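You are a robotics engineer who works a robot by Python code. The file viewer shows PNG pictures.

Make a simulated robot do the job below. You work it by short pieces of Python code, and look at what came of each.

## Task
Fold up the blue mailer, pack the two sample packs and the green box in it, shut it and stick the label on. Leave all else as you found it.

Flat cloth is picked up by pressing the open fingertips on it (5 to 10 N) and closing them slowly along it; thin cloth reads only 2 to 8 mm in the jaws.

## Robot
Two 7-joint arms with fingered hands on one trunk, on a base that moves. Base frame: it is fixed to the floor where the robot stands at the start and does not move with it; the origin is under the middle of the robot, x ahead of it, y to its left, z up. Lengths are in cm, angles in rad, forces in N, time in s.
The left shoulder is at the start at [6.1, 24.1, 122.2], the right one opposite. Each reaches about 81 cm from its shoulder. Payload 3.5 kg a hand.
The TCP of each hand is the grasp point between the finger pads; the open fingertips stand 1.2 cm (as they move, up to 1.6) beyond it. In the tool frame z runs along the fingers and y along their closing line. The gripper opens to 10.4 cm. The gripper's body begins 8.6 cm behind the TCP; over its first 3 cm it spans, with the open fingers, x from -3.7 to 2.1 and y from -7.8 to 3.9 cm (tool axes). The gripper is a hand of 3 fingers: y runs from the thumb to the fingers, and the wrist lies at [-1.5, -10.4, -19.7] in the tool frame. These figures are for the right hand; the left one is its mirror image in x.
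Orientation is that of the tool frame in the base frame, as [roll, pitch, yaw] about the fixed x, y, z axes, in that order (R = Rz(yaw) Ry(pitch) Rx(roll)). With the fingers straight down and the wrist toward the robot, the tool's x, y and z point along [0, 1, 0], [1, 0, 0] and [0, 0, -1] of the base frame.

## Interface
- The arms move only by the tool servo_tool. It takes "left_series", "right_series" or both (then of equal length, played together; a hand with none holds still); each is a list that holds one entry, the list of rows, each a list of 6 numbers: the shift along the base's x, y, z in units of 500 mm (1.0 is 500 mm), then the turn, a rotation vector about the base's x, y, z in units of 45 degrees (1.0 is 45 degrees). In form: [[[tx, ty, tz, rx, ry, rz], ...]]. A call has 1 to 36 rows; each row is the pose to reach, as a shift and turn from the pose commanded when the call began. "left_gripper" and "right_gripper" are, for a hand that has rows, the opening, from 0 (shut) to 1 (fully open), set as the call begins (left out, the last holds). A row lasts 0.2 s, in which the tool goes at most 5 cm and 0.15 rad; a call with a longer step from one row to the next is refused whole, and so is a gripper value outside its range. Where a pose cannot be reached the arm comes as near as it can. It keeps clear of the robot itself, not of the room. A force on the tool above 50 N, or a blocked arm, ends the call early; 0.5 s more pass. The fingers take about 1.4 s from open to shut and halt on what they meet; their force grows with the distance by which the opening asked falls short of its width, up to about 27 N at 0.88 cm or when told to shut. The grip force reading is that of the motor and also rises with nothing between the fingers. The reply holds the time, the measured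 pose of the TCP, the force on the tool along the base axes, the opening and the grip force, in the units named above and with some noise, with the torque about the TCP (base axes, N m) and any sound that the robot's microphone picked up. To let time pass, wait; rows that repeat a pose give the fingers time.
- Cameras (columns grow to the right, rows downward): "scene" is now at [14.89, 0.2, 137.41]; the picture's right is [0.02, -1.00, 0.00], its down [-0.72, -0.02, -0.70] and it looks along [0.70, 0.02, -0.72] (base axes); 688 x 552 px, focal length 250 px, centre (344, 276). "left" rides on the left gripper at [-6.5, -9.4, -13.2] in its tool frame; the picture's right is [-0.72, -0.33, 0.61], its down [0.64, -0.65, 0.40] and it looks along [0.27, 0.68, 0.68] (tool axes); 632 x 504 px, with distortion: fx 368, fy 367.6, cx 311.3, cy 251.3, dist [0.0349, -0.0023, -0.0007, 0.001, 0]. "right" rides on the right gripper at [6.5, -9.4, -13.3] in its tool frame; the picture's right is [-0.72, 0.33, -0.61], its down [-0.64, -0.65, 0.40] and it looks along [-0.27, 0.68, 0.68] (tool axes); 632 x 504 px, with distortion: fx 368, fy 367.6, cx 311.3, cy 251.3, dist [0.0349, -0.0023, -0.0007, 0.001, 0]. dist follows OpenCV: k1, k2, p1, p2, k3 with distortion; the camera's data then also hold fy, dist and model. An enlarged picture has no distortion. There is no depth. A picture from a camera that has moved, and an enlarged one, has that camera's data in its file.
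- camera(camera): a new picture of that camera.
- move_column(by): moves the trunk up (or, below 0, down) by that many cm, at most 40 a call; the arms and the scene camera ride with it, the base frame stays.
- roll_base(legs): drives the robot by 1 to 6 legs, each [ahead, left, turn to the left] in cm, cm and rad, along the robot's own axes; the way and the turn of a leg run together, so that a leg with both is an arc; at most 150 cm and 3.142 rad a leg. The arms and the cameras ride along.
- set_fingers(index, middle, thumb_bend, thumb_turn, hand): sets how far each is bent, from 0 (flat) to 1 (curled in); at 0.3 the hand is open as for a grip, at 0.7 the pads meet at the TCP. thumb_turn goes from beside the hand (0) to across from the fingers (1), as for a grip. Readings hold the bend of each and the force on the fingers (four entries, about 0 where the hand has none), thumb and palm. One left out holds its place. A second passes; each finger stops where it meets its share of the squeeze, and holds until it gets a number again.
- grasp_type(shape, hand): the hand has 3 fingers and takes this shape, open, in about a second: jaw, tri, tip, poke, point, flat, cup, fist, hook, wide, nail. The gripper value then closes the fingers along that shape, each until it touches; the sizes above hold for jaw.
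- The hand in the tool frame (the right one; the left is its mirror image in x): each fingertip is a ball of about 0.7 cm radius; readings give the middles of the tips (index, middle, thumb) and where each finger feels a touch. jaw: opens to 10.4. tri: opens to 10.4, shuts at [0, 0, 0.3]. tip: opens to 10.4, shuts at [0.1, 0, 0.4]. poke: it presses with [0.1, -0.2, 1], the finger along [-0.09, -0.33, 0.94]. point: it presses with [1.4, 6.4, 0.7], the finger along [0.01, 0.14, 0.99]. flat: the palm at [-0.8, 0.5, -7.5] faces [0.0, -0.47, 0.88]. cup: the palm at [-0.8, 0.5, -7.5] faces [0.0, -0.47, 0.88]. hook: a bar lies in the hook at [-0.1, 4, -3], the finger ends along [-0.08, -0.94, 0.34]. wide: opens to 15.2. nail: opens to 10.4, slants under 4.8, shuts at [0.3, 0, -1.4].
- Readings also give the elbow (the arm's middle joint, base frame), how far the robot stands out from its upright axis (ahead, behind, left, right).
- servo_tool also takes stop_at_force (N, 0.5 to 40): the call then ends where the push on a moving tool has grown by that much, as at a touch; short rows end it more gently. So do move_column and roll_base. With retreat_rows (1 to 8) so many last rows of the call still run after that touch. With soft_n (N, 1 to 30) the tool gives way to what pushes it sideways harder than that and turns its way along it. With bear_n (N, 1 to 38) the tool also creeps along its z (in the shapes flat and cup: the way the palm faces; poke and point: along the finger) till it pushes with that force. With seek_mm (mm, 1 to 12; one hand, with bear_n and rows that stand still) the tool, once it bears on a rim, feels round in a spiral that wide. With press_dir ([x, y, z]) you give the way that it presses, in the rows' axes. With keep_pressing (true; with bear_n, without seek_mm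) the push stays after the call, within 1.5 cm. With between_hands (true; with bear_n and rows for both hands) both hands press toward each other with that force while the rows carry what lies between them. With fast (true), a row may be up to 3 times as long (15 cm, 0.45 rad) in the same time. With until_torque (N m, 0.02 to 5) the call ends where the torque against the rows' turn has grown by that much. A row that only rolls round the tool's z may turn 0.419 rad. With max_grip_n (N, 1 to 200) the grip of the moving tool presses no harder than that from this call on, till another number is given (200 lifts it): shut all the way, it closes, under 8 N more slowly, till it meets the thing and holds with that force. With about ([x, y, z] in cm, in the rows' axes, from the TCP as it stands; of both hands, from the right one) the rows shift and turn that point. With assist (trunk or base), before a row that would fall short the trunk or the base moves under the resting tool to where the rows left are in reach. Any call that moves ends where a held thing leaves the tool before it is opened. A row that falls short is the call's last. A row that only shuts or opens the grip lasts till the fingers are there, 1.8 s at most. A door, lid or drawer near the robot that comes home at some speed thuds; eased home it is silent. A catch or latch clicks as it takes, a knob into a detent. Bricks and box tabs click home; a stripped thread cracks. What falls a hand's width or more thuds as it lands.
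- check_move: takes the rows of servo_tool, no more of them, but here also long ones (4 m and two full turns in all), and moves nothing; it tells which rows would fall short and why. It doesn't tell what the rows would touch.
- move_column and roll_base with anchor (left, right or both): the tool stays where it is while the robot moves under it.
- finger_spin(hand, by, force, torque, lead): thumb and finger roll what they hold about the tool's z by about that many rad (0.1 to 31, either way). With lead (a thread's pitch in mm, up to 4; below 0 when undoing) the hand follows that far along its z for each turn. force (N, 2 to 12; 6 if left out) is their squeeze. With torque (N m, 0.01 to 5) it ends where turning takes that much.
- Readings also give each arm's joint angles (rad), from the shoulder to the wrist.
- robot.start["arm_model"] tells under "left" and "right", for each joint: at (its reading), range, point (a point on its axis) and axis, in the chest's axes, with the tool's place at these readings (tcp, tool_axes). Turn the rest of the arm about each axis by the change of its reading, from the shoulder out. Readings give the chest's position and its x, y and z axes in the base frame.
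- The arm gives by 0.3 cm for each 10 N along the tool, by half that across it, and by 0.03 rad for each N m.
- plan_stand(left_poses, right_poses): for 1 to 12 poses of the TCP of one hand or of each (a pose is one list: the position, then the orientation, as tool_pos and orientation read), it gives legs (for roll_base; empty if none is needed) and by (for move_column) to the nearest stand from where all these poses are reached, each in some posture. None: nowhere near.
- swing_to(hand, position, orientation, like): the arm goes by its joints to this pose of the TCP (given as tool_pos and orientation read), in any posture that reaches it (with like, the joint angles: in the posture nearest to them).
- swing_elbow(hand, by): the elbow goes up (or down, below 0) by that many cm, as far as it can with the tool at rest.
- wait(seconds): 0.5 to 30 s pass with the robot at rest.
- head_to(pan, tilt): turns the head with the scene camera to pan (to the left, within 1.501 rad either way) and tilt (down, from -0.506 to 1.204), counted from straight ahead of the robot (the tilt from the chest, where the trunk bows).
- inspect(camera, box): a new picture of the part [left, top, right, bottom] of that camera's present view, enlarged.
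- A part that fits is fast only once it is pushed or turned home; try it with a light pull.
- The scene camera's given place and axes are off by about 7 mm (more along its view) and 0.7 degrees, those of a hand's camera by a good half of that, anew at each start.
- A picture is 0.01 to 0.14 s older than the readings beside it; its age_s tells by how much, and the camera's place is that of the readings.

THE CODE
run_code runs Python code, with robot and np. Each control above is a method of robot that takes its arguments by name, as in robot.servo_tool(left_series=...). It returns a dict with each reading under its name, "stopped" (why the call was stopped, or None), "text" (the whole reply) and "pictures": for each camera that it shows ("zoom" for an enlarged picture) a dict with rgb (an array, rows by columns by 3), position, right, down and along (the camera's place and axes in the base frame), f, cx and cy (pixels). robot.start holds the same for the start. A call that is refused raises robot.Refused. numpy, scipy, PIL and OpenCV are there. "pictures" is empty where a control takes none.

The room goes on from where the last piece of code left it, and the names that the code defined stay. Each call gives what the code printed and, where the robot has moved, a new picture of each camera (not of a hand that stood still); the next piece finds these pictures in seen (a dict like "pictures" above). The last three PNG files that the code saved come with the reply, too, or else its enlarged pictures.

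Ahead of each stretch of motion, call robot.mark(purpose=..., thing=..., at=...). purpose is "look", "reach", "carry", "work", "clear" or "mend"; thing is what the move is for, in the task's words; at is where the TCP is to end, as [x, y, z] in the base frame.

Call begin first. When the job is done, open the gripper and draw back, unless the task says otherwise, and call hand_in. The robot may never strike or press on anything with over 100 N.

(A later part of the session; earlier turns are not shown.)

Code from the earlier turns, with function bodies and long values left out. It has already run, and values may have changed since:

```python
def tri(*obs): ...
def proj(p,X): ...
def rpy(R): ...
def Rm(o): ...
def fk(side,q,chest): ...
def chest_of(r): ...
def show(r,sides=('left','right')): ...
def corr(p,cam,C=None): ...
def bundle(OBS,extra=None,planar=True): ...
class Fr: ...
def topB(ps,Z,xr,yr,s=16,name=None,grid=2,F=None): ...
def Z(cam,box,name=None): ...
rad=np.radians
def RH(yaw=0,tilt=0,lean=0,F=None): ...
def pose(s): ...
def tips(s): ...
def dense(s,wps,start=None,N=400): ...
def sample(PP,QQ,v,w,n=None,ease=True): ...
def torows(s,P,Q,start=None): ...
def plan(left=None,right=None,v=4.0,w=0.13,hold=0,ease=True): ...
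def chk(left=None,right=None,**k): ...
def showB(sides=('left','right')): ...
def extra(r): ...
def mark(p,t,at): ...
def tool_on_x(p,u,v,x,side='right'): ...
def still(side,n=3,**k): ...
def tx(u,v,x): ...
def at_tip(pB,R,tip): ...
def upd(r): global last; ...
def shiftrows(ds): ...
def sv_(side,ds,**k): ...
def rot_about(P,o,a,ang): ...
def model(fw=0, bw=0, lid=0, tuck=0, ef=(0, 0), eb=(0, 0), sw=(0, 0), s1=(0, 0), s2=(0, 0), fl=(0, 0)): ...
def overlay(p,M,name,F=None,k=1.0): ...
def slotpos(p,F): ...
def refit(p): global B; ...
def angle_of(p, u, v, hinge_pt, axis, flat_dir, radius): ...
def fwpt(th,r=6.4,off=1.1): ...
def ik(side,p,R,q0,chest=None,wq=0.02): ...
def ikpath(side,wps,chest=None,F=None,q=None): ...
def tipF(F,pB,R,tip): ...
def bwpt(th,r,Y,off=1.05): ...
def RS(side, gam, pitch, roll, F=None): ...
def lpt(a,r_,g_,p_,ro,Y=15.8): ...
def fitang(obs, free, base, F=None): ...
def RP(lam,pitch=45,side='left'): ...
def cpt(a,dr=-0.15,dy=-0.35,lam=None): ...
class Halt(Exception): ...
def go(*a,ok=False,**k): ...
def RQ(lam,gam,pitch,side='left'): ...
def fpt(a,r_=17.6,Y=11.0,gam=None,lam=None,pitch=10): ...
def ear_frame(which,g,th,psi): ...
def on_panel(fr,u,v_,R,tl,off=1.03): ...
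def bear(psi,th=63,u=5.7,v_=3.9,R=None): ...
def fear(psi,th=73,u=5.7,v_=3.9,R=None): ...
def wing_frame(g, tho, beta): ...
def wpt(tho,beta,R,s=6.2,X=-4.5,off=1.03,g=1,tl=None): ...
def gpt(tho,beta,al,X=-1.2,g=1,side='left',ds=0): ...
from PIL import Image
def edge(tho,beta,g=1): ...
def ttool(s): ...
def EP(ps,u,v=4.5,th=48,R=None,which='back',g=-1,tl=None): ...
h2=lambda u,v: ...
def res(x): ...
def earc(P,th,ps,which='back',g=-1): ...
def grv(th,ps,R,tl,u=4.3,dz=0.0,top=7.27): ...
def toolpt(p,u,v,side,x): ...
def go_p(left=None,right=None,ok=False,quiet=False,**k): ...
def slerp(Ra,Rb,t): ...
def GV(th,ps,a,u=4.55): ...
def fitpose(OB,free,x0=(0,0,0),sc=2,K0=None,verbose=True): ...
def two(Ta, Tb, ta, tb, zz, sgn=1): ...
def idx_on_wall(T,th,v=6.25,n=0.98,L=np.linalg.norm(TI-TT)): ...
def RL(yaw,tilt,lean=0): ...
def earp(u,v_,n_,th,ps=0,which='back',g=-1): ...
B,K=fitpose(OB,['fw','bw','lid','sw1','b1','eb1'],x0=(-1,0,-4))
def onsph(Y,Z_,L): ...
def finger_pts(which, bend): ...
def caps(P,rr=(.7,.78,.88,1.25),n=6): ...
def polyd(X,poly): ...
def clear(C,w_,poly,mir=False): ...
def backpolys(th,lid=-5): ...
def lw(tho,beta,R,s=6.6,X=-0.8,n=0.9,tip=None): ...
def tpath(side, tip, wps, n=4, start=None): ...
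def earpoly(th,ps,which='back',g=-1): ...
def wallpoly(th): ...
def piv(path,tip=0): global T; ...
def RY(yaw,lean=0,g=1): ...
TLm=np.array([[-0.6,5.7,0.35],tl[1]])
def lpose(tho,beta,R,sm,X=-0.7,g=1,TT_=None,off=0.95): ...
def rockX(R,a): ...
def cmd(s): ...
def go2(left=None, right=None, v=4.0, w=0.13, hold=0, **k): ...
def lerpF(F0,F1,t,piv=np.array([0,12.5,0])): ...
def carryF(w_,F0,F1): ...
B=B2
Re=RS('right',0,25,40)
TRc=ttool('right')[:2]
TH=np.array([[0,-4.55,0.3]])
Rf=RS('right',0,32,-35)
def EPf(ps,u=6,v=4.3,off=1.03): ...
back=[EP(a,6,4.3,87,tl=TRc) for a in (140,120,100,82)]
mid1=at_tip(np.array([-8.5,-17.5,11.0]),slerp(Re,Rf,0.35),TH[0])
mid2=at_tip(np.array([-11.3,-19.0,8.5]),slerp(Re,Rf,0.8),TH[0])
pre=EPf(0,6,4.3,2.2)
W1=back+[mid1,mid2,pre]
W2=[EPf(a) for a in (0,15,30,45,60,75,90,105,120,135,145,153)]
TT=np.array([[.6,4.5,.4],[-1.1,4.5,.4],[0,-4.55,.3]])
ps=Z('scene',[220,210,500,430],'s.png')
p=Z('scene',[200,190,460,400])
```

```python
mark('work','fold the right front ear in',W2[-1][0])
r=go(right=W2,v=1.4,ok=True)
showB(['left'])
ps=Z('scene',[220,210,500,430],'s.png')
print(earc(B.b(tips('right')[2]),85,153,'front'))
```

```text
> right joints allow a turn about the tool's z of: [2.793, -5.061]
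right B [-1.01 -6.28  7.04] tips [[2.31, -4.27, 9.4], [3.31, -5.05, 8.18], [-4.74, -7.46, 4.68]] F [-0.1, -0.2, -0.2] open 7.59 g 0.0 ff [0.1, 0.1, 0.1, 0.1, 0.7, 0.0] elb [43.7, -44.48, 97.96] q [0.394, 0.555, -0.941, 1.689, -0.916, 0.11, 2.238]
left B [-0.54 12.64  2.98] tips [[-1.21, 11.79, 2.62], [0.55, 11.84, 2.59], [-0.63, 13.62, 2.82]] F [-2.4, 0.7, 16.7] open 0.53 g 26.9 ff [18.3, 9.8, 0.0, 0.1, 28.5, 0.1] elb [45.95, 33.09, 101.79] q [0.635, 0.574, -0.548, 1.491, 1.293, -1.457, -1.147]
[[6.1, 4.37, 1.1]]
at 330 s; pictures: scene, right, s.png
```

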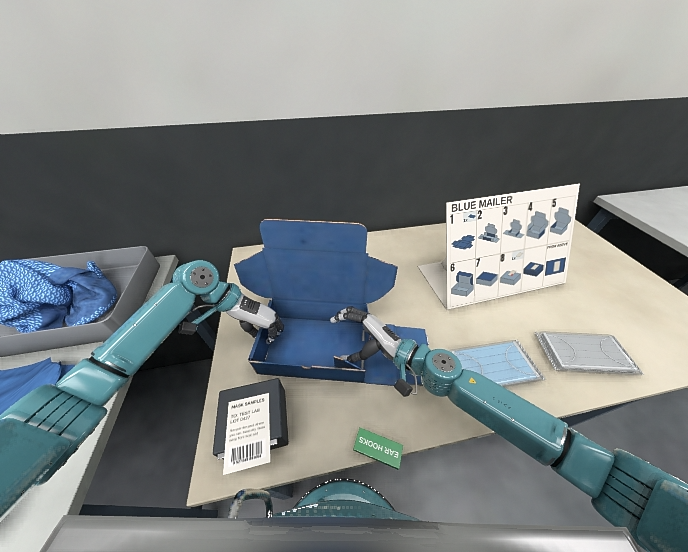

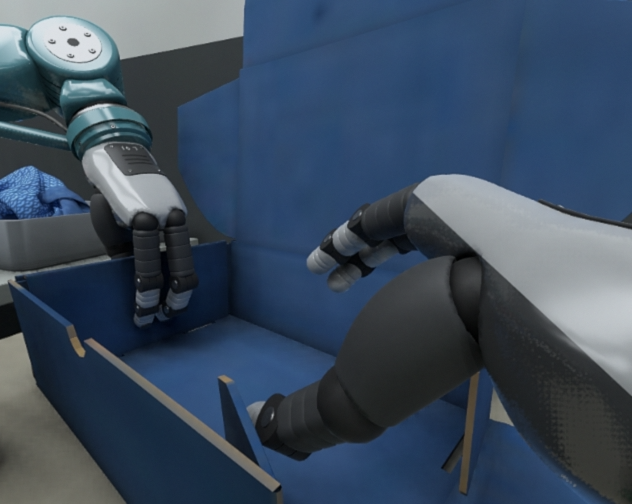

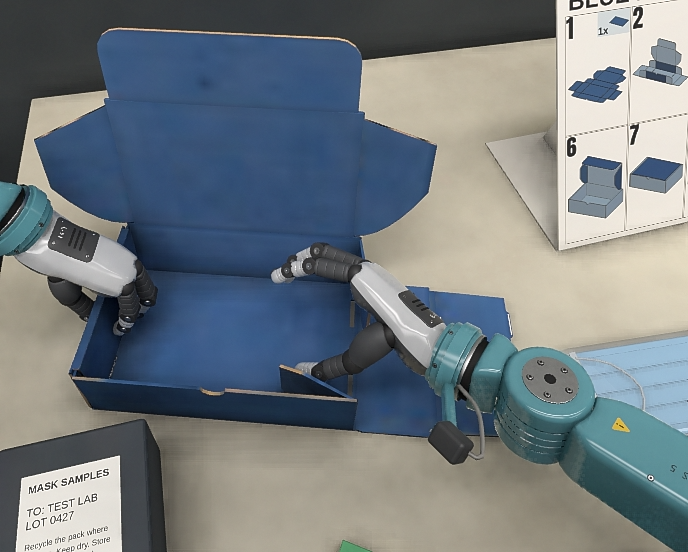

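```python
print(robot.start['arm_model']['right'].keys() if isinstance(robot.start['arm_model']['right'],dict) else type(robot.start['arm_model']['right']))
am=robot.start['arm_model']['right']
try: print([j['range'] for j in am['joints']])
except Exception as e: print(am)
TRm=np.array([[.58,5.8,.33],[-1.1,5.88,.38]])
for gam,p_,ro in[(0,20,45),(15,20,45),(25,20,45),(15,25,30),(0,25,30)]:
    R=RS('right',gam,p_,ro); w_=at_tip(np.array([-1.2,-30.5,1.0]),R,TRm[1])
    print(gam,p_,ro,'tips',B.b(w_[0]+np.r_[TRm,[[0,-6,.2]]]@R.T).round(1).tolist())
    ikpath('right',[w_])
print('gpt')
G=[gpt(55,0,30,g=-1,side='right',ds=.1),gpt(62,20,40,g=-1,side='right',ds=.1),gpt(64,42,55,g=-1,side='right',ds=.1),gpt(61,62,65,g=-1,side='right',ds=.1),gpt(62,76,75,g=-1,side='right',ds=.1)]
sch=[(68,77,22,14,6.5),(73,82,40,11,6.35),(78,87,58,8,6.2),(83,92,75,4,6.1),(87,98,90,0,6.0),(89,116,90,0,6.0),(90,136,90,0,6.0)]
Ls=[lpose(a,b,RY(y,l,g=-1),s,g=-1,TT_=TRm) for a,b,y,l,s in sch]
for w_ in G+Ls: print(B.b(w_[0]+np.r_[TRm,[[0,-6,.2]]]@w_[1].T).round(1).tolist())
ikpath('right',G+Ls)
print(TLm)
```

```text
dict_keys(['at', 'range', 'point', 'axis', 'slides', 'tcp', 'tool_axes'])
{'at': [0.50946, 0.33685, -0.3831, 2.33926, 0.22375, -1.96576, 0.551], 'range': [[-1.15192, 2.96706], [-0.40143, 2.56563], [-2.56563, 2.56563], [0.03491, 2.51327], [-2.86234, 2.86234], [-2.00713, 2.00713], [-3.00197, 3.00197]], 'point': [[2.0, -17.35, 0.0], [2.0, -24.05, 0.0], [6.16, -27.04, -7.46], [18.38, -33.01, -23.86], [23.79, -28.68, -17.57], [29.58, -19.53, -2.04], [33.36, -19.53, -6.03]], 'axis': [[0.0, -1.0, 0.0], [-0.873, 0.0, -0.4876], [0.4602, -0.3305, -0.824], [0.1769, -0.8754, 0.4499], [0.3056, 0.4834, 0.8203], [0.3801, -0.8519, 0.3603], [0.6881, 0.0002, -0.7256]], 'slides': [False, False, False, False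, False, False, False], 'tcp': [42.18, -18.01, -20.46], 'tool_axes': [[-0.0003, 1.0, -0.0001], [0.9936, 0.0003, 0.1129], [0.1129, 0.0, -0.9936]]}
0 20 45 tips [[-0.1, -30.1, 2.2], [-1.2, -30.5, 1.0], [-8.8, -27.5, 9.7]]
tcp [ -4.6 -29.2   5.8] err 0.0 0 q [ 1.11  1.31 -1.87  2.03  0.32 -0.1   2.72] elb [-26. -62.  37.] wr [-13. -46.  18.] d 36
15 20 45 tips [[-0.0, -30.4, 2.2], [-1.2, -30.5, 1.0], [-7.8, -25.7, 9.7]]
tcp [ -4.1 -28.3   5.8] err 0.0 0 q [ 0.28  1.25 -1.01  2.16  0.12 -0.43  2.89] elb [-30. -62.  32.] wr [-17. -42.  18.] d 32
25 20 45 tips [[-0.0, -30.6, 2.2], [-1.2, -30.5, 1.0], [-6.9, -24.6, 9.7]]
tcp [ -3.7 -27.9   5.8] err 0.0 0 q [ 0.07  1.13 -0.81  2.22 -0.   -0.65  2.98] elb [-33. -61.  28.] wr [-18. -39.  18.] d 31
15 25 30 tips [[-0.3, -30.1, 2.4], [-1.2, -30.5, 1.0], [-9.9, -25.3, 7.3]]
tcp [ -5.3 -28.1   4.7] err 0.0 0 q [ 0.07  1.18 -0.86  2.16 -0.22 -0.47  2.84] elb [-33. -62.  30.] wr [-19. -41.  17.] d 32
0 25 30 tips [[-0.4, -29.9, 2.4], [-1.2, -30.5, 1.0], [-10.9, -27.8, 7.3]]
tcp [ -5.7 -29.2   4.7] err 0.0 0 q [ 0.45  1.31 -1.23  2.04 -0.12 -0.13  2.76] elb [-29. -63.  34.] wr [-16. -45.  17.] d 35
gpt
[[-1.3, -21.9, 13.9], [-1.2, -22.6, 12.4], [-13.1, -22.3, 13.4]]
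[[-1.3, -17.5, 15.8], [-1.2, -18.6, 14.5], [-13.1, -18.0, 15.4]]
[[-1.3, -14.0, 15.7], [-1.2, -15.3, 14.6], [-13.1, -14.5, 15.5]]
[[-1.3, -12.2, 14.7], [-1.2, -13.6, 13.7], [-13.1, -12.8, 14.5]]
[[-1.3, -10.6, 13.5], [-1.2, -12.0, 12.7], [-13.1, -11.1, 13.4]]
[[-1.4, -9.4, 13.1], [-0.7, -10.9, 12.7], [-12.1, -14.3, 12.0]]
[[-1.8, -8.3, 12.2], [-0.7, -9.5, 11.9], [-10.5, -16.2, 10.8]]
[[-2.2, -7.5, 11.0], [-0.7, -8.3, 10.8], [-7.9, -17.7, 9.7]]
[[-2.3, -6.9, 9.8], [-0.7, -7.3, 9.8], [-4.8, -18.4, 9.2]]
[[-2.4, -6.7, 8.8], [-0.7, -6.6, 8.7], [-1.8, -18.5, 8.9]]
[[-2.4, -6.5, 6.6], [-0.7, -6.5, 6.5], [-1.8, -18.3, 6.7]]
[[-2.4, -7.3, 4.5], [-0.7, -7.2, 4.5], [-1.8, -19.1, 4.6]]
tcp [ -7.1 -22.5  13.5] err 0.0 0 q [ 0.07  1.22 -0.75  2.26 -0.54 -0.16  2.66] elb [-32. -62.  31.] wr [-18. -41.  20.] d 30
tcp [ -7.1 -18.1  15.6] err 0.0 0 q [ 0.57  1.13 -1.1   2.48  0.16 -0.75  1.95] elb [-26. -60.  30.] wr [-18. -34.  28.] d 24
tcp [ -7.1 -14.6  15.6] err 0.0 0 q [ 0.71  0.9  -1.17  2.49  0.24 -1.13  1.83] elb [-22. -56.  27.] wr [-17. -28.  30.] d 24
tcp [ -7.1 -12.9  14.6] err 0.0 0 q [ 0.78  0.75 -1.23  2.46  0.24 -1.35  1.77] elb [-19. -52.  25.] wr [-18. -25.  31.] d 25
tcp [ -7.1 -11.2  13.6] err 0.0 0 q [ 0.82  0.63 -1.28  2.4   0.23 -1.48  1.74] elb [-17. -49.  24.] wr [-18. -22.  30.] d 26
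tcp [ -6.6 -12.1  12.8] err 0.0 0 q [ 0.97  0.68 -1.38  2.36  0.34 -1.35  1.37] elb [-16. -50.  27.] wr [-16. -22.  31.] d 27
tcp [ -5.9 -12.4  11.7] err 0.0 0 q [ 1.05  0.76 -1.44  2.29  0.47 -1.06  1.06] elb [-15. -52.  29.] wr [-13. -24.  30.] d 29
tcp [ -4.7 -12.7  10.6] err 0.0 0 q [ 1.18  0.79 -1.54  2.16  0.74 -0.8   0.65] elb [-14. -52.  32.] wr [ -9. -25.  29.] d 33
tcp [ -3.3 -12.7   9.8] err 0.0 0 q [ 1.29  0.73 -1.6   1.98  1.14 -0.71  0.1 ] elb [-12. -51.  34.] wr [ -5. -24.  29.] d 37
tcp [ -1.8 -12.5   9.1] err 0.0 0 q [ 1.3   0.64 -1.56  1.79  1.48 -0.82 -0.41] elb [-11. -48.  34.] wr [ -0. -23.  29.] d 41
tcp [ -1.8 -12.3   6.9] err 0.0 0 q [ 1.27  0.62 -1.58  1.75  1.46 -0.79 -0.44] elb [-11. -48.  33.] wr [ -0. -23.  27.] d 42
tcp [ -1.8 -13.1   4.8] err 0.0 0 q [ 1.23  0.63 -1.59  1.72  1.46 -0.76 -0.49] elb [-12. -48.  32.] wr [ -0. -24.  25.] d 42
[[-0.6   5.7   0.35]
 [ 1.1   5.91  0.41]]
at 330 s; pictures: none, as the robot has not moved
```

```python
def gptr(tho,beta,al,X=-1.2,gam=-20,ds=0.1):
    sm=np.interp(al,[20,40,60,75,90],[7.35,7.05,6.75,6.5,6.0])+ds
    p_=min(tho+beta-al,89.9); p2=np.degrees(np.arctan(np.tan(rad(p_))/np.cos(rad(gam))))
    return on_panel(wing_frame(-1,tho,beta),sm,X,RS('right',gam,p2,0),[TRm[1]],1.0)
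Ri=RS('right',-10,25,25)
preI=at_tip(np.array([-1.0,-30.6,1.1]),Ri,TRm[1])
retr=[EPf(a) for a in (135,110,88)]
outp=at_tip(np.array([-4,-21,6.5]),slerp(Rf,Ri,.25),TH[0])
hi=at_tip(np.array([-1.0,-29.5,5.5]),slerp(Rf,Ri,.85),TRm[1])
W3=retr+[outp,hi,preI]
for w_ in W3: print(B.b(w_[0]+TT@w_[1].T).round(1).tolist())
chk(right=W3)
G=[gptr(55,0,30),gptr(62,20,40),gptr(64,42,55),gptr(61,62,65),gptr(62,76,75)]
for w_ in G: print(B.b(w_[0]+np.r_[TRm,[[0,-6,.2]]]@w_[1].T).round(1).tolist())
ikpath('right',W3+G+Ls[:2])
print(B.b(np.array([[72.2,-30.0,81],[62.2,-32.3,81]])))
```

```text
[[3.5, -5.8, 9.5], [4.5, -6.5, 8.3], [-3.5, -8.9, 4.7]]
[[4.6, -8.2, 9.6], [5.5, -9.0, 8.4], [-2.5, -11.3, 4.8]]
[[4.5, -10.5, 9.6], [5.5, -11.3, 8.4], [-2.5, -13.6, 4.8]]
[[4.2, -18.6, 9.5], [4.8, -19.4, 8.1], [-4.0, -21.0, 6.5]]
[[-2.0, -28.7, 7.3], [-2.3, -29.5, 5.8], [-10.8, -29.3, 9.1]]
[[-1.7, -29.8, 3.0], [-2.3, -30.6, 1.6], [-10.2, -30.0, 6.0]]
11 rows: every row is in reach
right fingertips at the last pose, as now bent (base frame): [[68.5, -27.4, 83.2], [67.9, -28.2, 81.8], [60.0, -27.2, 86.2]]
[[-1.5, -21.9, 13.9], [-1.2, -22.6, 12.4], [-12.5, -26.3, 13.4]]
[[-1.7, -17.5, 15.7], [-1.2, -18.6, 14.5], [-12.6, -22.0, 15.4]]
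[[-1.7, -14.0, 15.7], [-1.2, -15.3, 14.6], [-12.6, -18.6, 15.4]]
[[-1.8, -12.3, 14.6], [-1.2, -13.6, 13.7], [-12.7, -16.9, 14.4]]
[[-1.8, -10.7, 13.5], [-1.2, -12.0, 12.7], [-12.7, -15.2, 13.4]]
tcp [ 0.2 -7.8  7.1] err 0.0 0 q [ 0.39  0.56 -0.89  1.66 -0.9   0.17  2.23] elb [-26. -48.  18.] wr [ -7. -28.  11.] d 43
tcp [  1.2 -10.2   7.2] err 0.0 0 q [ 0.37  0.59 -0.82  1.64 -0.87  0.25  2.21] elb [-26. -49.  18.] wr [ -6. -31.  11.] d 44
tcp [  1.2 -12.5   7.2] err 0.0 0 q [ 0.33  0.63 -0.76  1.65 -0.84  0.3   2.19] elb [-27. -50.  19.] wr [ -6. -33.  11.] d 44
tcp [  0.3 -20.2   8. ] err 0.0 0 q [ 0.3   0.89 -0.78  1.78 -0.71  0.25  2.41] elb [-29. -57.  23.] wr [ -8. -40.  14.] d 41
tcp [ -6.4 -29.5   8.1] err 0.0 0 q [ 0.27  1.35 -0.96  2.01 -0.46  0.13  2.82] elb [-31. -63.  34.] wr [-14. -48.  18.] d 36
tcp [ -6.  -30.3   4.4] err 0.0 0 q [ 0.44  1.29 -1.17  1.89 -0.51  0.16  2.98] elb [-29. -63.  33.] wr [-13. -48.  16.] d 39
tcp [ -6.8 -24.5  13.5] err 0.0 0 q [ 0.45  1.27 -0.98  2.02 -0.53  0.35  2.68] elb [-29. -62.  33.] wr [-10. -45.  21.] d 36
tcp [ -6.9 -20.1  15.5] err 0.0 0 q [ 1.79  1.16 -2.33  2.29  0.05 -0.19  2.24] elb [-20. -60.  43.] wr [-11. -38.  28.] d 29
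tcp [ -6.9 -16.7  15.6] err 0.0 0 q [ 1.87  0.95 -2.34  2.36  0.16 -0.48  2.23] elb [-15. -56.  45.] wr [-12. -33.  30.] d 27
tcp [ -7.  -14.9  14.6] err 0.0 0 q [ 1.88  0.8  -2.33  2.37  0.22 -0.65  2.23] elb [-12. -53.  46.] wr [-13. -29.  31.] d 27
tcp [ -7.  -13.3  13.5] err 0.0 0 q [ 1.86  0.66 -2.31  2.36  0.27 -0.78  2.24] elb [-10. -49.  46.] wr [-13. -26.  31.] d 28
tcp [ -6.6 -12.1  12.8] err 0.0 0 q [ 1.86  0.46 -2.3   2.36  0.31 -1.07  2.22] elb [ -8. -44.  46.] wr [-16. -22.  31.] d 27
tcp [ -5.9 -12.4  11.7] err 0.0 0 q [ 1.92  0.48 -2.41  2.29  0.16 -0.78  2.03] elb [ -8. -45.  48.] wr [-13. -24.  30.] d 29
[[  1.98 -32.31   0.7 ]
 [ -7.92 -35.01   0.7 ]]
at 330 s; pictures: scene
```

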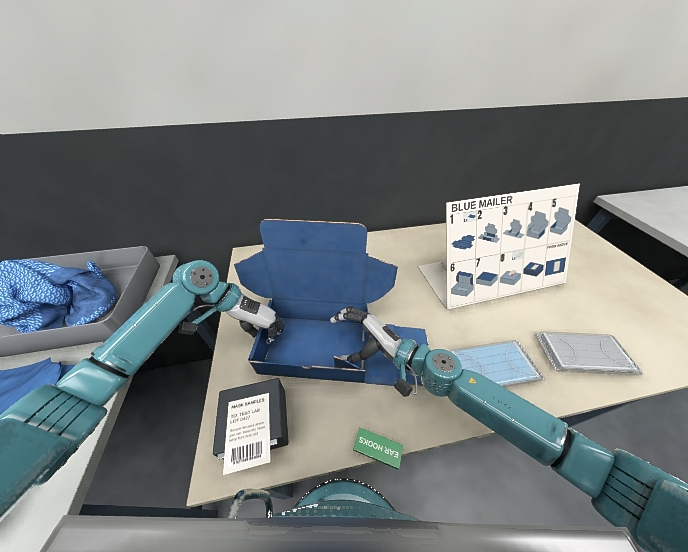

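```python
Ri=RS('right',-10,28,20)
preI=at_tip(np.array([-1.0,-30.4,1.3]),Ri,TRm[1])
outp=at_tip(np.array([-4,-21,6.5]),slerp(Rf,Ri,.25),TH[0])
hi=at_tip(np.array([-1.0,-29.5,5.5]),slerp(Rf,Ri,.85),TRm[1])
W3=retr+[outp,hi,preI]
mark('reach','right side wall of the blue mailer',preI[0])
r=go(right=W3,v=3.2)
ps=Z('scene',[220,210,500,430],'s.png')
p=Z('scene',[200,190,460,400]); refit(p)
```

```text
> right joints allow a turn about the tool's z of: [0.0, -5.934]
right B [ -6.21 -30.25   4.04] tips [[-1.86, -29.57, 2.98], [-2.33, -30.45, 1.53], [-10.59, -29.99, 5.32]] F [-0.8, -0.1, 0.5] open 7.7 g 0.0 ff [0.1, 0.0, 0.1, 0.0, 0.0, 0.0] elb [39.57, -59.05, 113.35] q [0.396, 1.295, -1.136, 1.911, -0.412, 0.126, 2.78]
slots seen {(0, 1): array([  4.59, -11.95])}
at 332 s; pictures: scene, right, s.png
```

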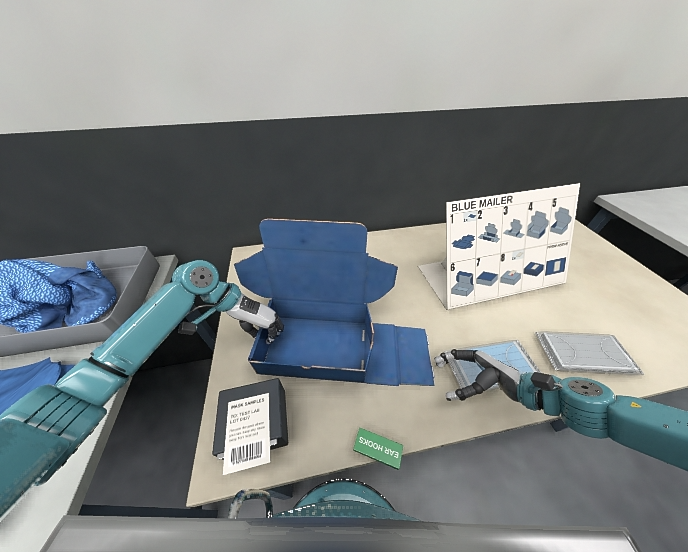

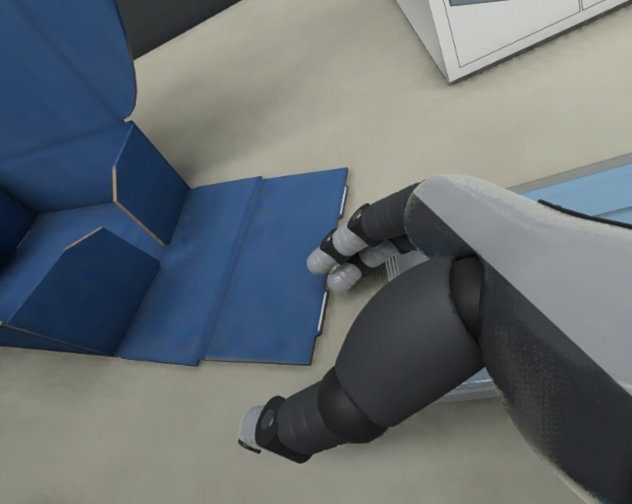

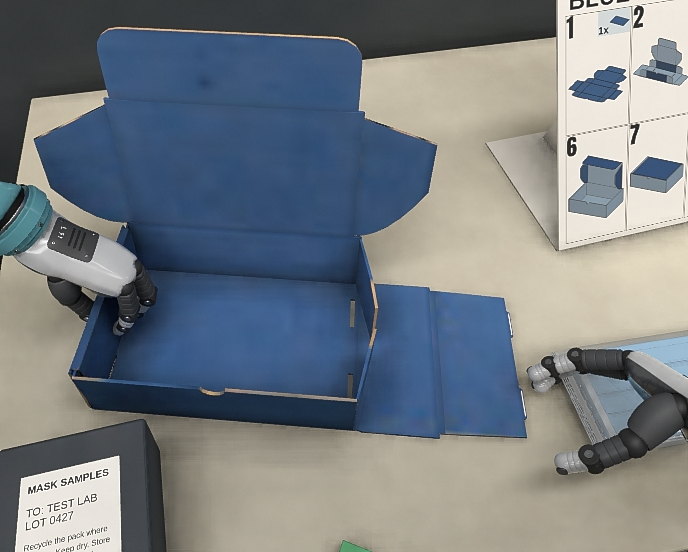

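```python
pr=corr(seen['right'],'right')
OB=[(ps,'in0',2,505,298),(ps,'in0',1,526.5,436),(ps,'out0',2,429.5,287.5),(ps,'out0',1,438.5,437),(ps,'front',1,356,399),(ps,'front',5,70,376),(ps,'lid',1,363,112),(ps,'lid',2,104,98),
    (pr,'in0',2,347.5,167.5),(pr,'in0',1,311,364),(pr,'out0',2,261,177),(pr,'out0',1,196,365),(pr,'eb0',2,114,166),(pr,'eb0',1,164,244),(pr,'ef0',2,102,227),(pr,'ef0',1,158,263)]
M=model(**K)
for p_,n,i,u,v in OB: print(n,i,proj(p_,B.w(M[n][i]))[0].round(0),u,v)
```

```text
in0 2 [507. 304.] 505 298
in0 1 [527. 444.] 526.5 436
out0 2 [431. 291.] 429.5 287.5
out0 1 [438. 443.] 438.5 437
front 1 [354. 405.] 356 399
front 5 [ 69. 376.] 70 376
lid 1 [367. 118.] 363 112
lid 2 [103. 100.] 104 98
in0 2 [347. 172.] 347.5 167.5
in0 1 [302. 375.] 311 364
out0 2 [259. 178.] 261 177
out0 1 [187. 373.] 196 365
eb0 2 [101. 210.] 114 166
eb0 1 [156. 254.] 164 244
ef0 2 [103. 349.] 102 227
ef0 1 [179. 369.] 158 263
at 332 s; pictures: none, as the robot has not moved
```

```python
K['ef']=[78,88]; K['eb']=[77,88]
OB=[o for o in OB if not(o[1] in('eb0','ef0'))]+[(pr,'eb0',3,114,166),(pr,'eb0',1,164,244),(pr,'ef0',3,102,227),(pr,'ef0',1,158,263)]
B2,K2=fitpose(OB,['ef0','eb0','fw','bw'],sc=1)
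print(B2.o,np.degrees(B2.h),K2)
overlay(pr,model(**K2),'r.png',F=B2,k=2)
```

```text
shift [-0.03 -0.08  1.49] {'ef0': 79.8, 'eb0': 76.2, 'fw': 88.5, 'bw': 85.5} res [0.3, 2.1, 0.4, 2.5, 3.1, 3.2, 2.2, 2.0, 2.1, 2.1, 3.4, 2.7, 4.5, 3.6, 44.7, 1.3]
[71.51  2.28 80.3 ] -0.8475625657414971 {'fw': np.float64(88.54983605251124), 'bw': np.float64(85.544790169678), 'lid': 0, 'fl': [0, 22], 'eb': [np.float64(76.23990629547006), 88], 'ef': [np.float64(79.77826116842623), 88], 'sw': [0, 90], 's1': [0, 90], 's2': [0, 90]}
at 332 s; pictures: r.png
```

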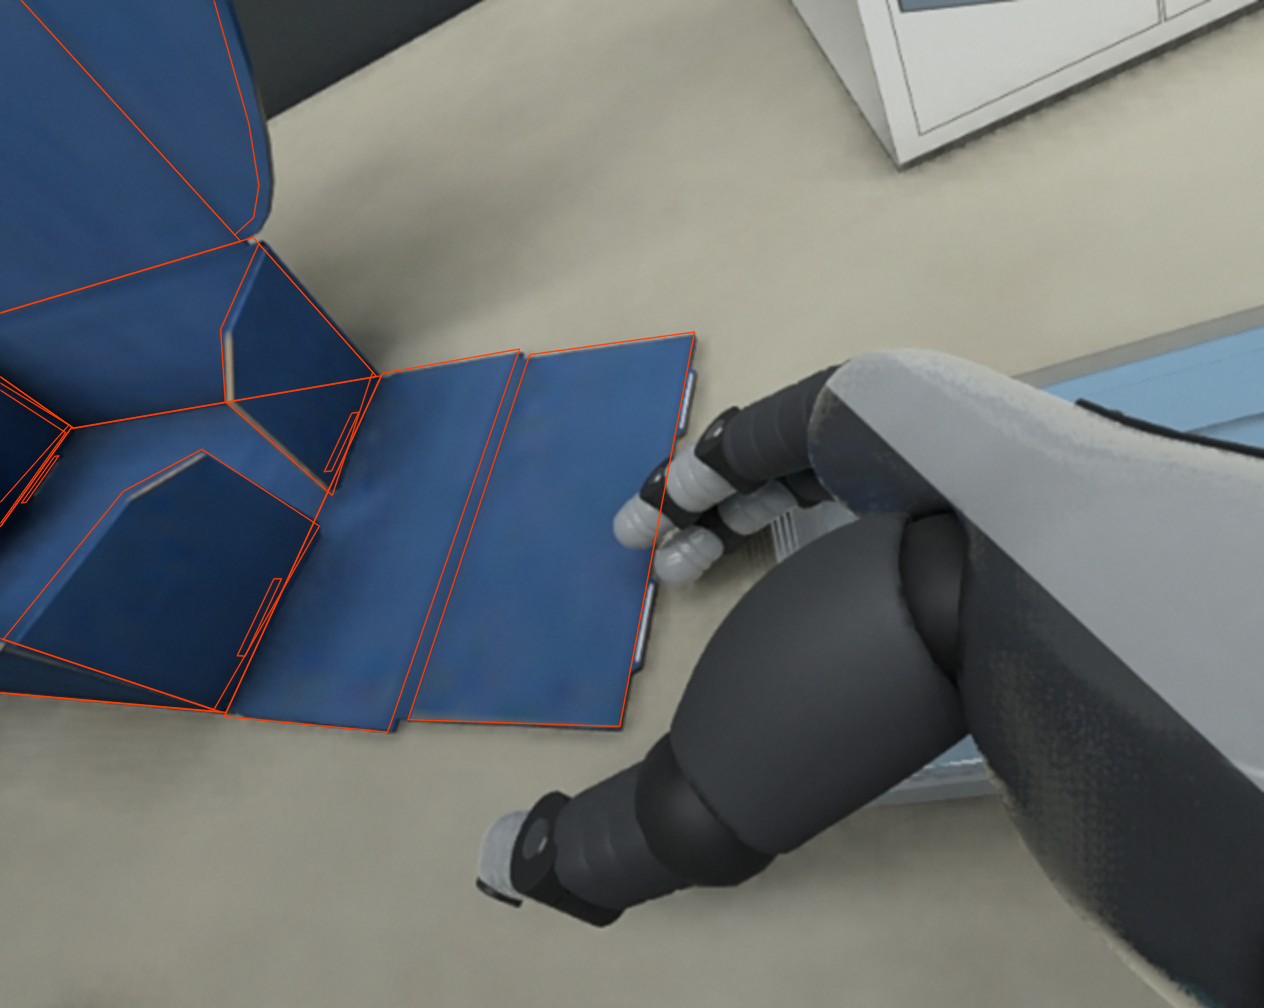

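```python
B=B2; K={k:(list(map(float,v)) if isinstance(v,list) else float(v)) for k,v in K2.items()}
def rockL(a0,a1,n,**k):
    pL=pose('left')[0]; piv=B.w([B.b(pL)[0],12.98,-0.28])
    rows=[[0,0,0]+list(-B.R[:,0]*rad((a1-a0)*(0.5-0.5*np.cos(np.pi*t)))/rad(45)) for t in np.linspace(0,1,n+1)[1:]]
    rows=[[float(x) for x in r_] for r_ in rows]
    r=upd(robot.servo_tool(left_series=[rows],about=[float(x) for x in piv-pL],**k)); extra(r); showB(); return r
mark('work','tip the blue mailer a little to lift the edge of its right side wall',pose('left')[0]+B.R@[0,.4,0])
r=rockL(0,8,5,bear_n=10,keep_pressing=True)
ps=Z('scene',[220,210,500,430],'s.png')
pr=corr(robot.camera(camera='right')['pictures']['right'],'right'); Image.fromarray(pr['rgb']).save('r.png')
```

```text
> left joints allow a turn about the tool's z of: [2.094, -2.967]
left B [-0.25 13.03  3.04] tips [[-0.81, 12.03, 2.73], [0.95, 11.93, 2.67], [-0.26, 13.79, 2.71]] F [-1.8, -5.1, 11.3] open 0.5 g 26.7 ff [19.1, 10.8, 0.0, 0.0, 25.8, 0.0] elb [45.45, 33.06, 101.56] q [0.606, 0.578, -0.48, 1.419, 1.422, -1.449, -1.265]
right B [ -7.01 -30.05   4.07] tips [[-2.64, -29.48, 3.01], [-3.13, -30.36, 1.56], [-11.38, -29.69, 5.35]] F [-0.2, 0.6, -0.7] open 7.7 g 0.0 ff [0.1, 0.0, 0.1, 0.1, 0.1, 0.0] elb [39.32, -59.06, 113.11] q [0.393, 1.299, -1.133, 1.916, -0.414, 0.124, 2.779]
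at 334 s; pictures: scene, left, s.png, r.png
```

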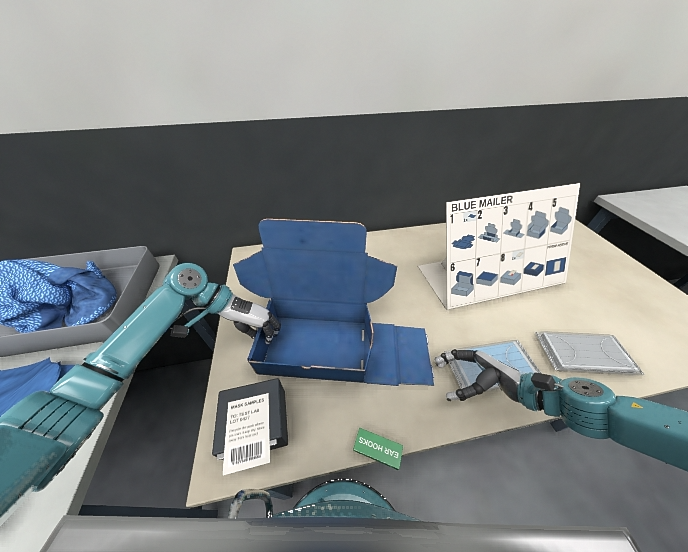

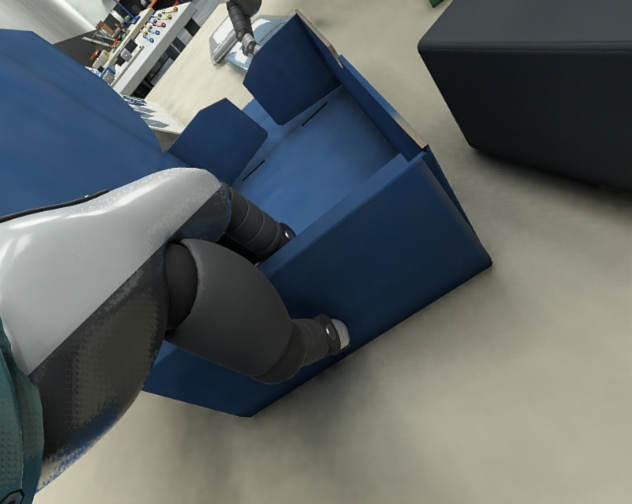

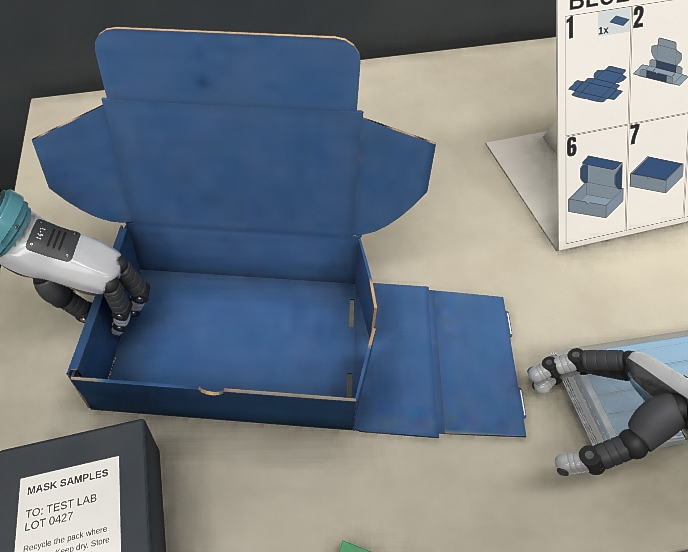

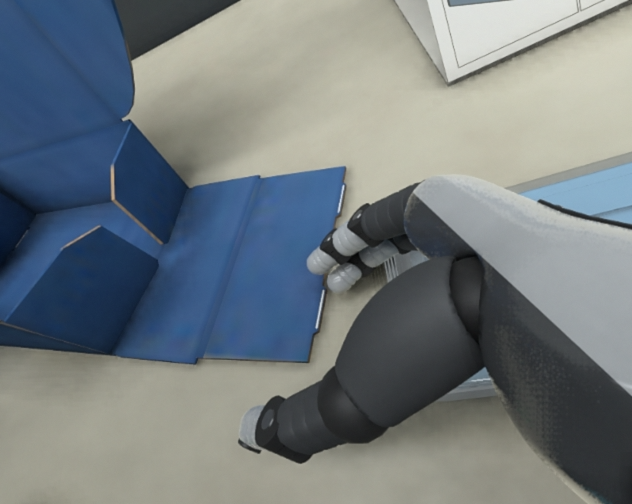

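```python
d=B.R@np.array([0,0.55,0])
rows=[[0,0,0,0,0,0]]*2+[[float(x) for x in d*t/50]+[0,0,0] for t in (.25,.5,.75,1)]
r=upd(robot.servo_tool(left_series=[rows],bear_n=24,keep_pressing=True,press_dir=[0,0,-1])); extra(r); showB(['left'])
ps=Z('scene',[220,210,500,430],'s.png')
pr=corr(robot.camera(camera='right')['pictures']['right'],'right'); Image.fromarray(pr['rgb']).save('r.png')
```

```text
> left joints allow a turn about the tool's z of: [2.094, -2.967]
left B [-0.17 13.15  2.93] tips [[-0.76, 12.11, 2.64], [1.01, 11.94, 2.62], [-0.3, 13.8, 2.75]] F [-4.4, -7.4, 24.0] open 0.58 g 26.9 ff [21.3, 12.9, 0.0, 0.0, 25.8, 0.0] elb [45.45, 33.06, 101.56] q [0.604, 0.578, -0.473, 1.401, 1.435, -1.449, -1.29]
at 335 s; pictures: scene, s.png, r.png
```

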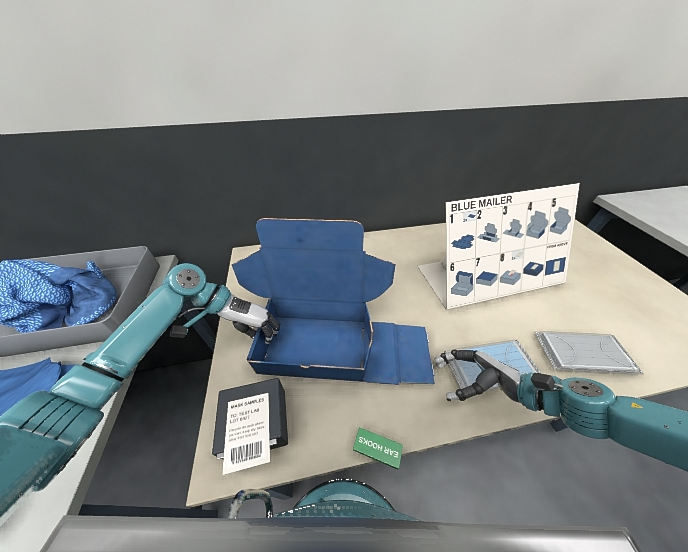

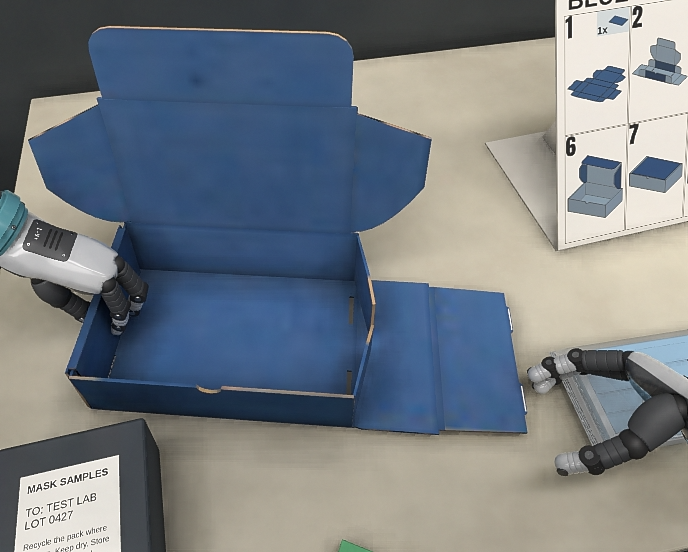

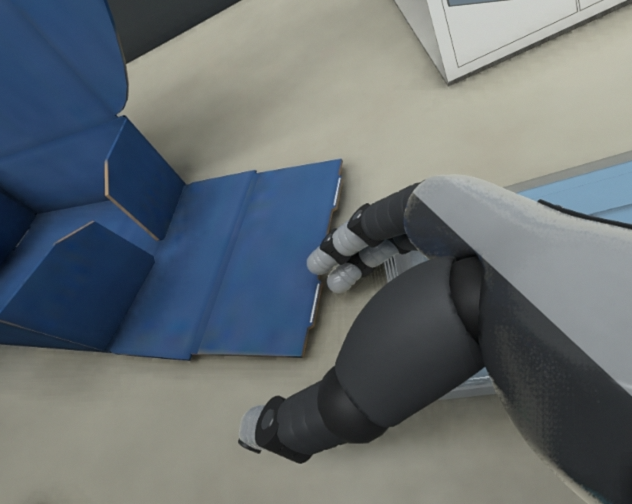

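```python
print(B.b(tri((ps,504,293),(pr,342,159))),B.b(tri((ps,526,433),(pr,303,356))))
d=B.R@np.array([0,0.4,0])
rows=[[float(x) for x in d*t/50]+[0,0,0] for t in (.25,.5,.75,1)]
r=upd(robot.servo_tool(left_series=[rows],bear_n=25,keep_pressing=True,press_dir=[0,0,-1])); extra(r); showB(['left'])
ps=Z('scene',[220,210,500,430],'s.png')
pr=corr(robot.camera(camera='right')['pictures']['right'],'right'); Image.fromarray(pr['rgb']).save('r.png')
```

```text
Traceback (most recent call last):
  File "code151", line 1, in <module>
    print(B.b(tri((ps,504,293),(pr,342,159))),B.b(tri((ps,526,433),(pr,303,356))))
          ~~~^^^^^^^^^^^^^^^^^^^^^^^^^^^^^^^^
  File "code14", line 5, in b
    def b(s,p): return (np.array(p,float)-s.o)@s.R
                        ~~~~~~~~^^^^^^^^^
ValueError: setting an array element with a sequence. The requested array has an inhomogeneous shape after 1 dimensions. The detected shape was (2,) + inhomogeneous part.
at 335 s; pictures: none, as the robot has not moved
```

```python
print(B.b(tri((ps,504,293),(pr,342,159))[0]),B.b(tri((ps,526,433),(pr,303,356))[0]))
d=B.R@np.array([0,0.4,0])
rows=[[float(x) for x in d*t/50]+[0,0,0] for t in (.25,.5,.75,1)]
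r=upd(robot.servo_tool(left_series=[rows],bear_n=25,keep_pressing=True,press_dir=[0,0,-1])); extra(r); showB(['left'])
ps=Z('scene',[220,210,500,430],'s.png')
pr=corr(robot.camera(camera='right')['pictures']['right'],'right'); Image.fromarray(pr['rgb']).save('r.png')
```

```text
[  7.71 -28.59   0.51] [ -7.32 -28.52   0.3 ]
  > left joints allow a turn about the tool's z of: [2.094, -2.967]
left B [-0.12 13.66  2.93] tips [[-0.7, 12.62, 2.65], [1.06, 12.45, 2.63], [-0.25, 14.31, 2.74]] F [-2.5, -8.8, 24.7] open 0.59 g 27.2 ff [22.0, 13.5, 0.0, 0.0, 25.5, 0.0] elb [45.49, 33.04, 101.66] q [0.606, 0.581, -0.469, 1.391, 1.442, -1.45, -1.304]
at 337 s; pictures: scene, left, s.png, r.png
```

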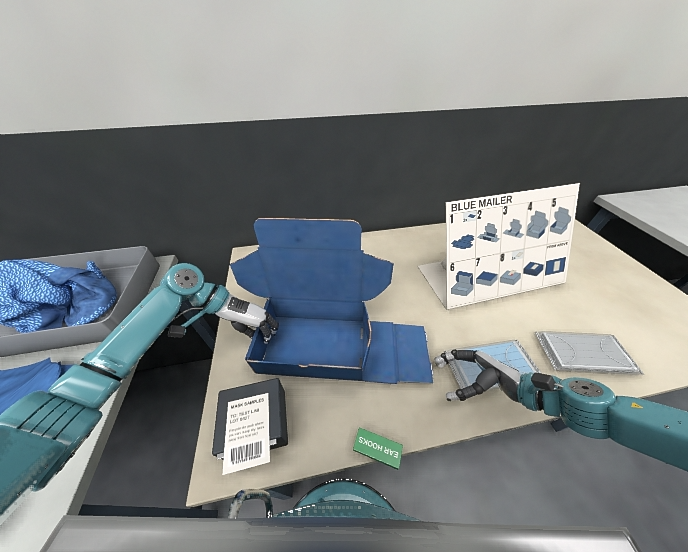

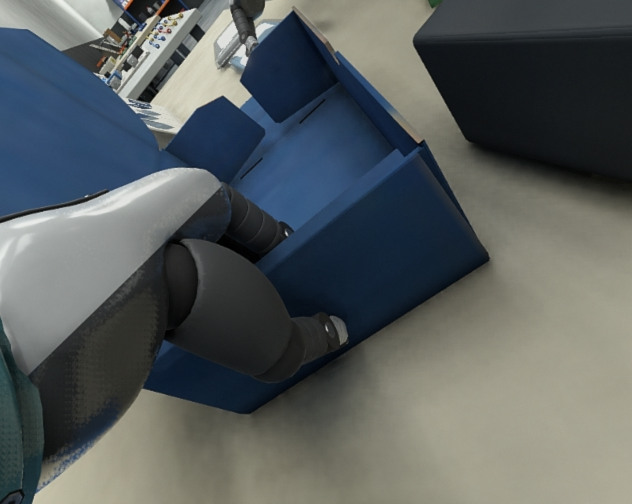

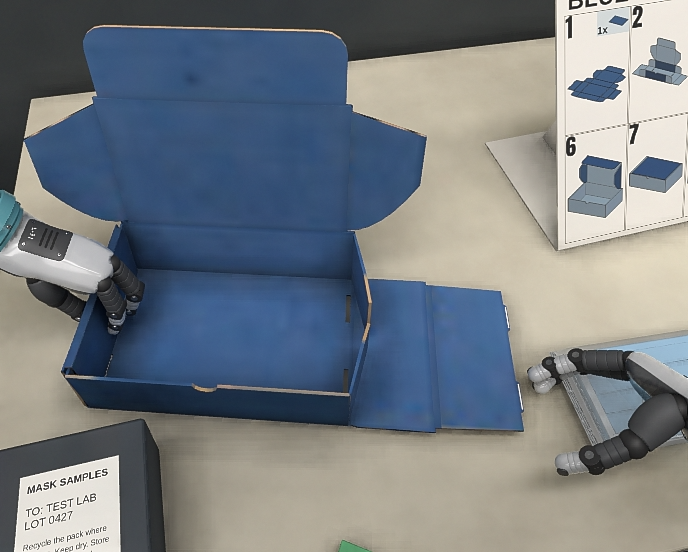

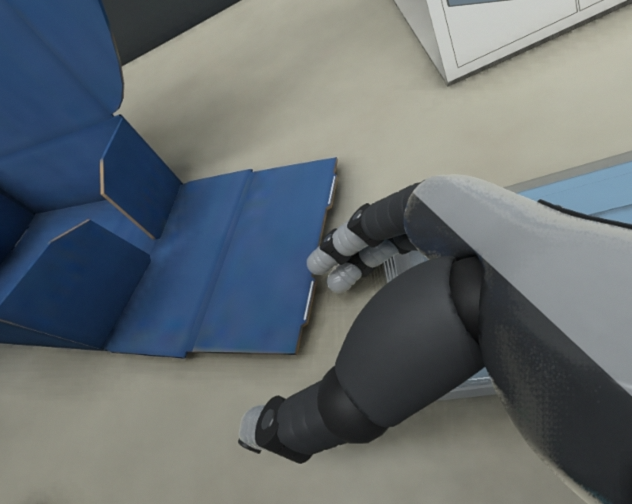

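```python
for a,b in(((ps,501,291),(pr,337,157)),((ps,523,431),(pr,298,353)),((ps,425,282),(pr,251,170)),((ps,434,431),(pr,185,357))):
    t=tri(a,b); print(B.b(t[0]).round(2),t[1])
z=Z('right',[230,140,400,380],'r.png')
z2=Z('scene',[390,310,470,400],'s.png')
```

```text
[  7.82 -28.25   0.69] [0.06, 0.06]
[ -7.19 -28.25   0.41] [0.01, 0.01]
[  8.45 -20.03   0.5 ] [0.09, 0.09]
[ -7.87 -20.01   0.3 ] [0.07, 0.07]
at 337 s; pictures: r.png, s.png
```

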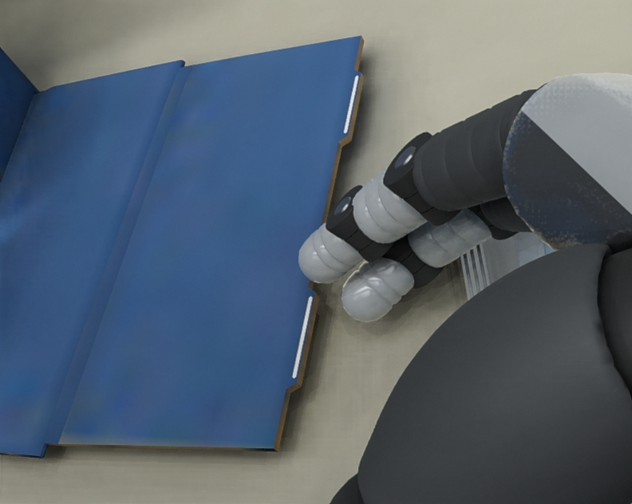

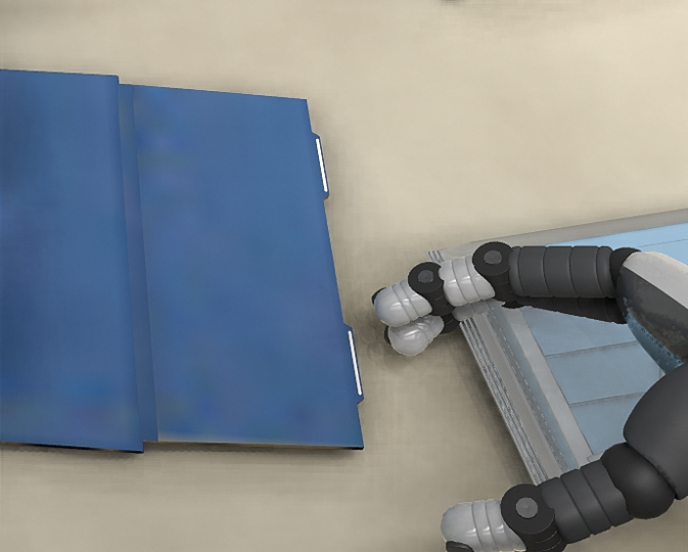

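```python
for a,b in(((ps,505,298),(pr,347.5,167.5)),((ps,526.5,436),(pr,311,364)),((ps,429.5,287.5),(pr,261,177)),((ps,438.5,437),(pr,196,365))):
    t=tri(a,b); print(B.b(t[0]).round(2),t[1])
for a,b in(((z2,307,99),(z,361,37)),((z2,363,447),(z,277,446))):
    t=tri(a,b); print(B.b(t[0]).round(2),t[1])
```

```text
[  7.51 -28.84  -0.21] [0.09, 0.09]
[ -7.43 -28.75  -0.37] [0.12, 0.12]
[  8.28 -20.63  -0.32] [0.11, 0.11]
[ -8.14 -20.51  -0.36] [0.08, 0.08]
[  7.75 -28.24   0.73] [0.09, 0.09]
[ -7.21 -28.25   0.6 ] [0.01, 0.01]
at 337 s; pictures: none, as the robot has not moved
```

```python
def rockL(a,n,yp=13.3,dy=0,**k):
    pL=pose('left')[0]; piv=B.w([B.b(pL)[0],yp,-0.28])
    rows=[]
    for t in np.linspace(0,1,n+1)[1:]:
        s=0.5-0.5*np.cos(np.pi*t); rows.append([float(x) for x in np.r_[B.R[:,1]*dy*s/50,-B.R[:,0]*a*s/45]])
    r=upd(robot.servo_tool(left_series=[rows],about=[float(x) for x in piv-pL],**k)); extra(r); showB(['left']); return r
r=rockL(7,4,dy=-0.1,bear_n=26,keep_pressing=True,press_dir=[0,0,-1])
z=Z('right',[230,120,400,360],'r.png')
z2=Z('scene',[390,310,470,400],'s.png')
```

```text
> left joints allow a turn about the tool's z of: [1.92, -3.142]
left B [-0.14 13.97  2.96] tips [[-0.71, 12.83, 2.84], [1.05, 12.73, 2.81], [-0.27, 14.53, 2.71]] F [-1.6, -5.6, 25.1] open 0.6 g 27.0 ff [22.1, 13.8, 0.0, 0.0, 25.1, 0.1] elb [45.22, 32.9, 101.58] q [0.593, 0.572, -0.414, 1.292, 1.55, -1.47, -1.419]
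at 338 s; pictures: scene, left, r.png, s.png
```

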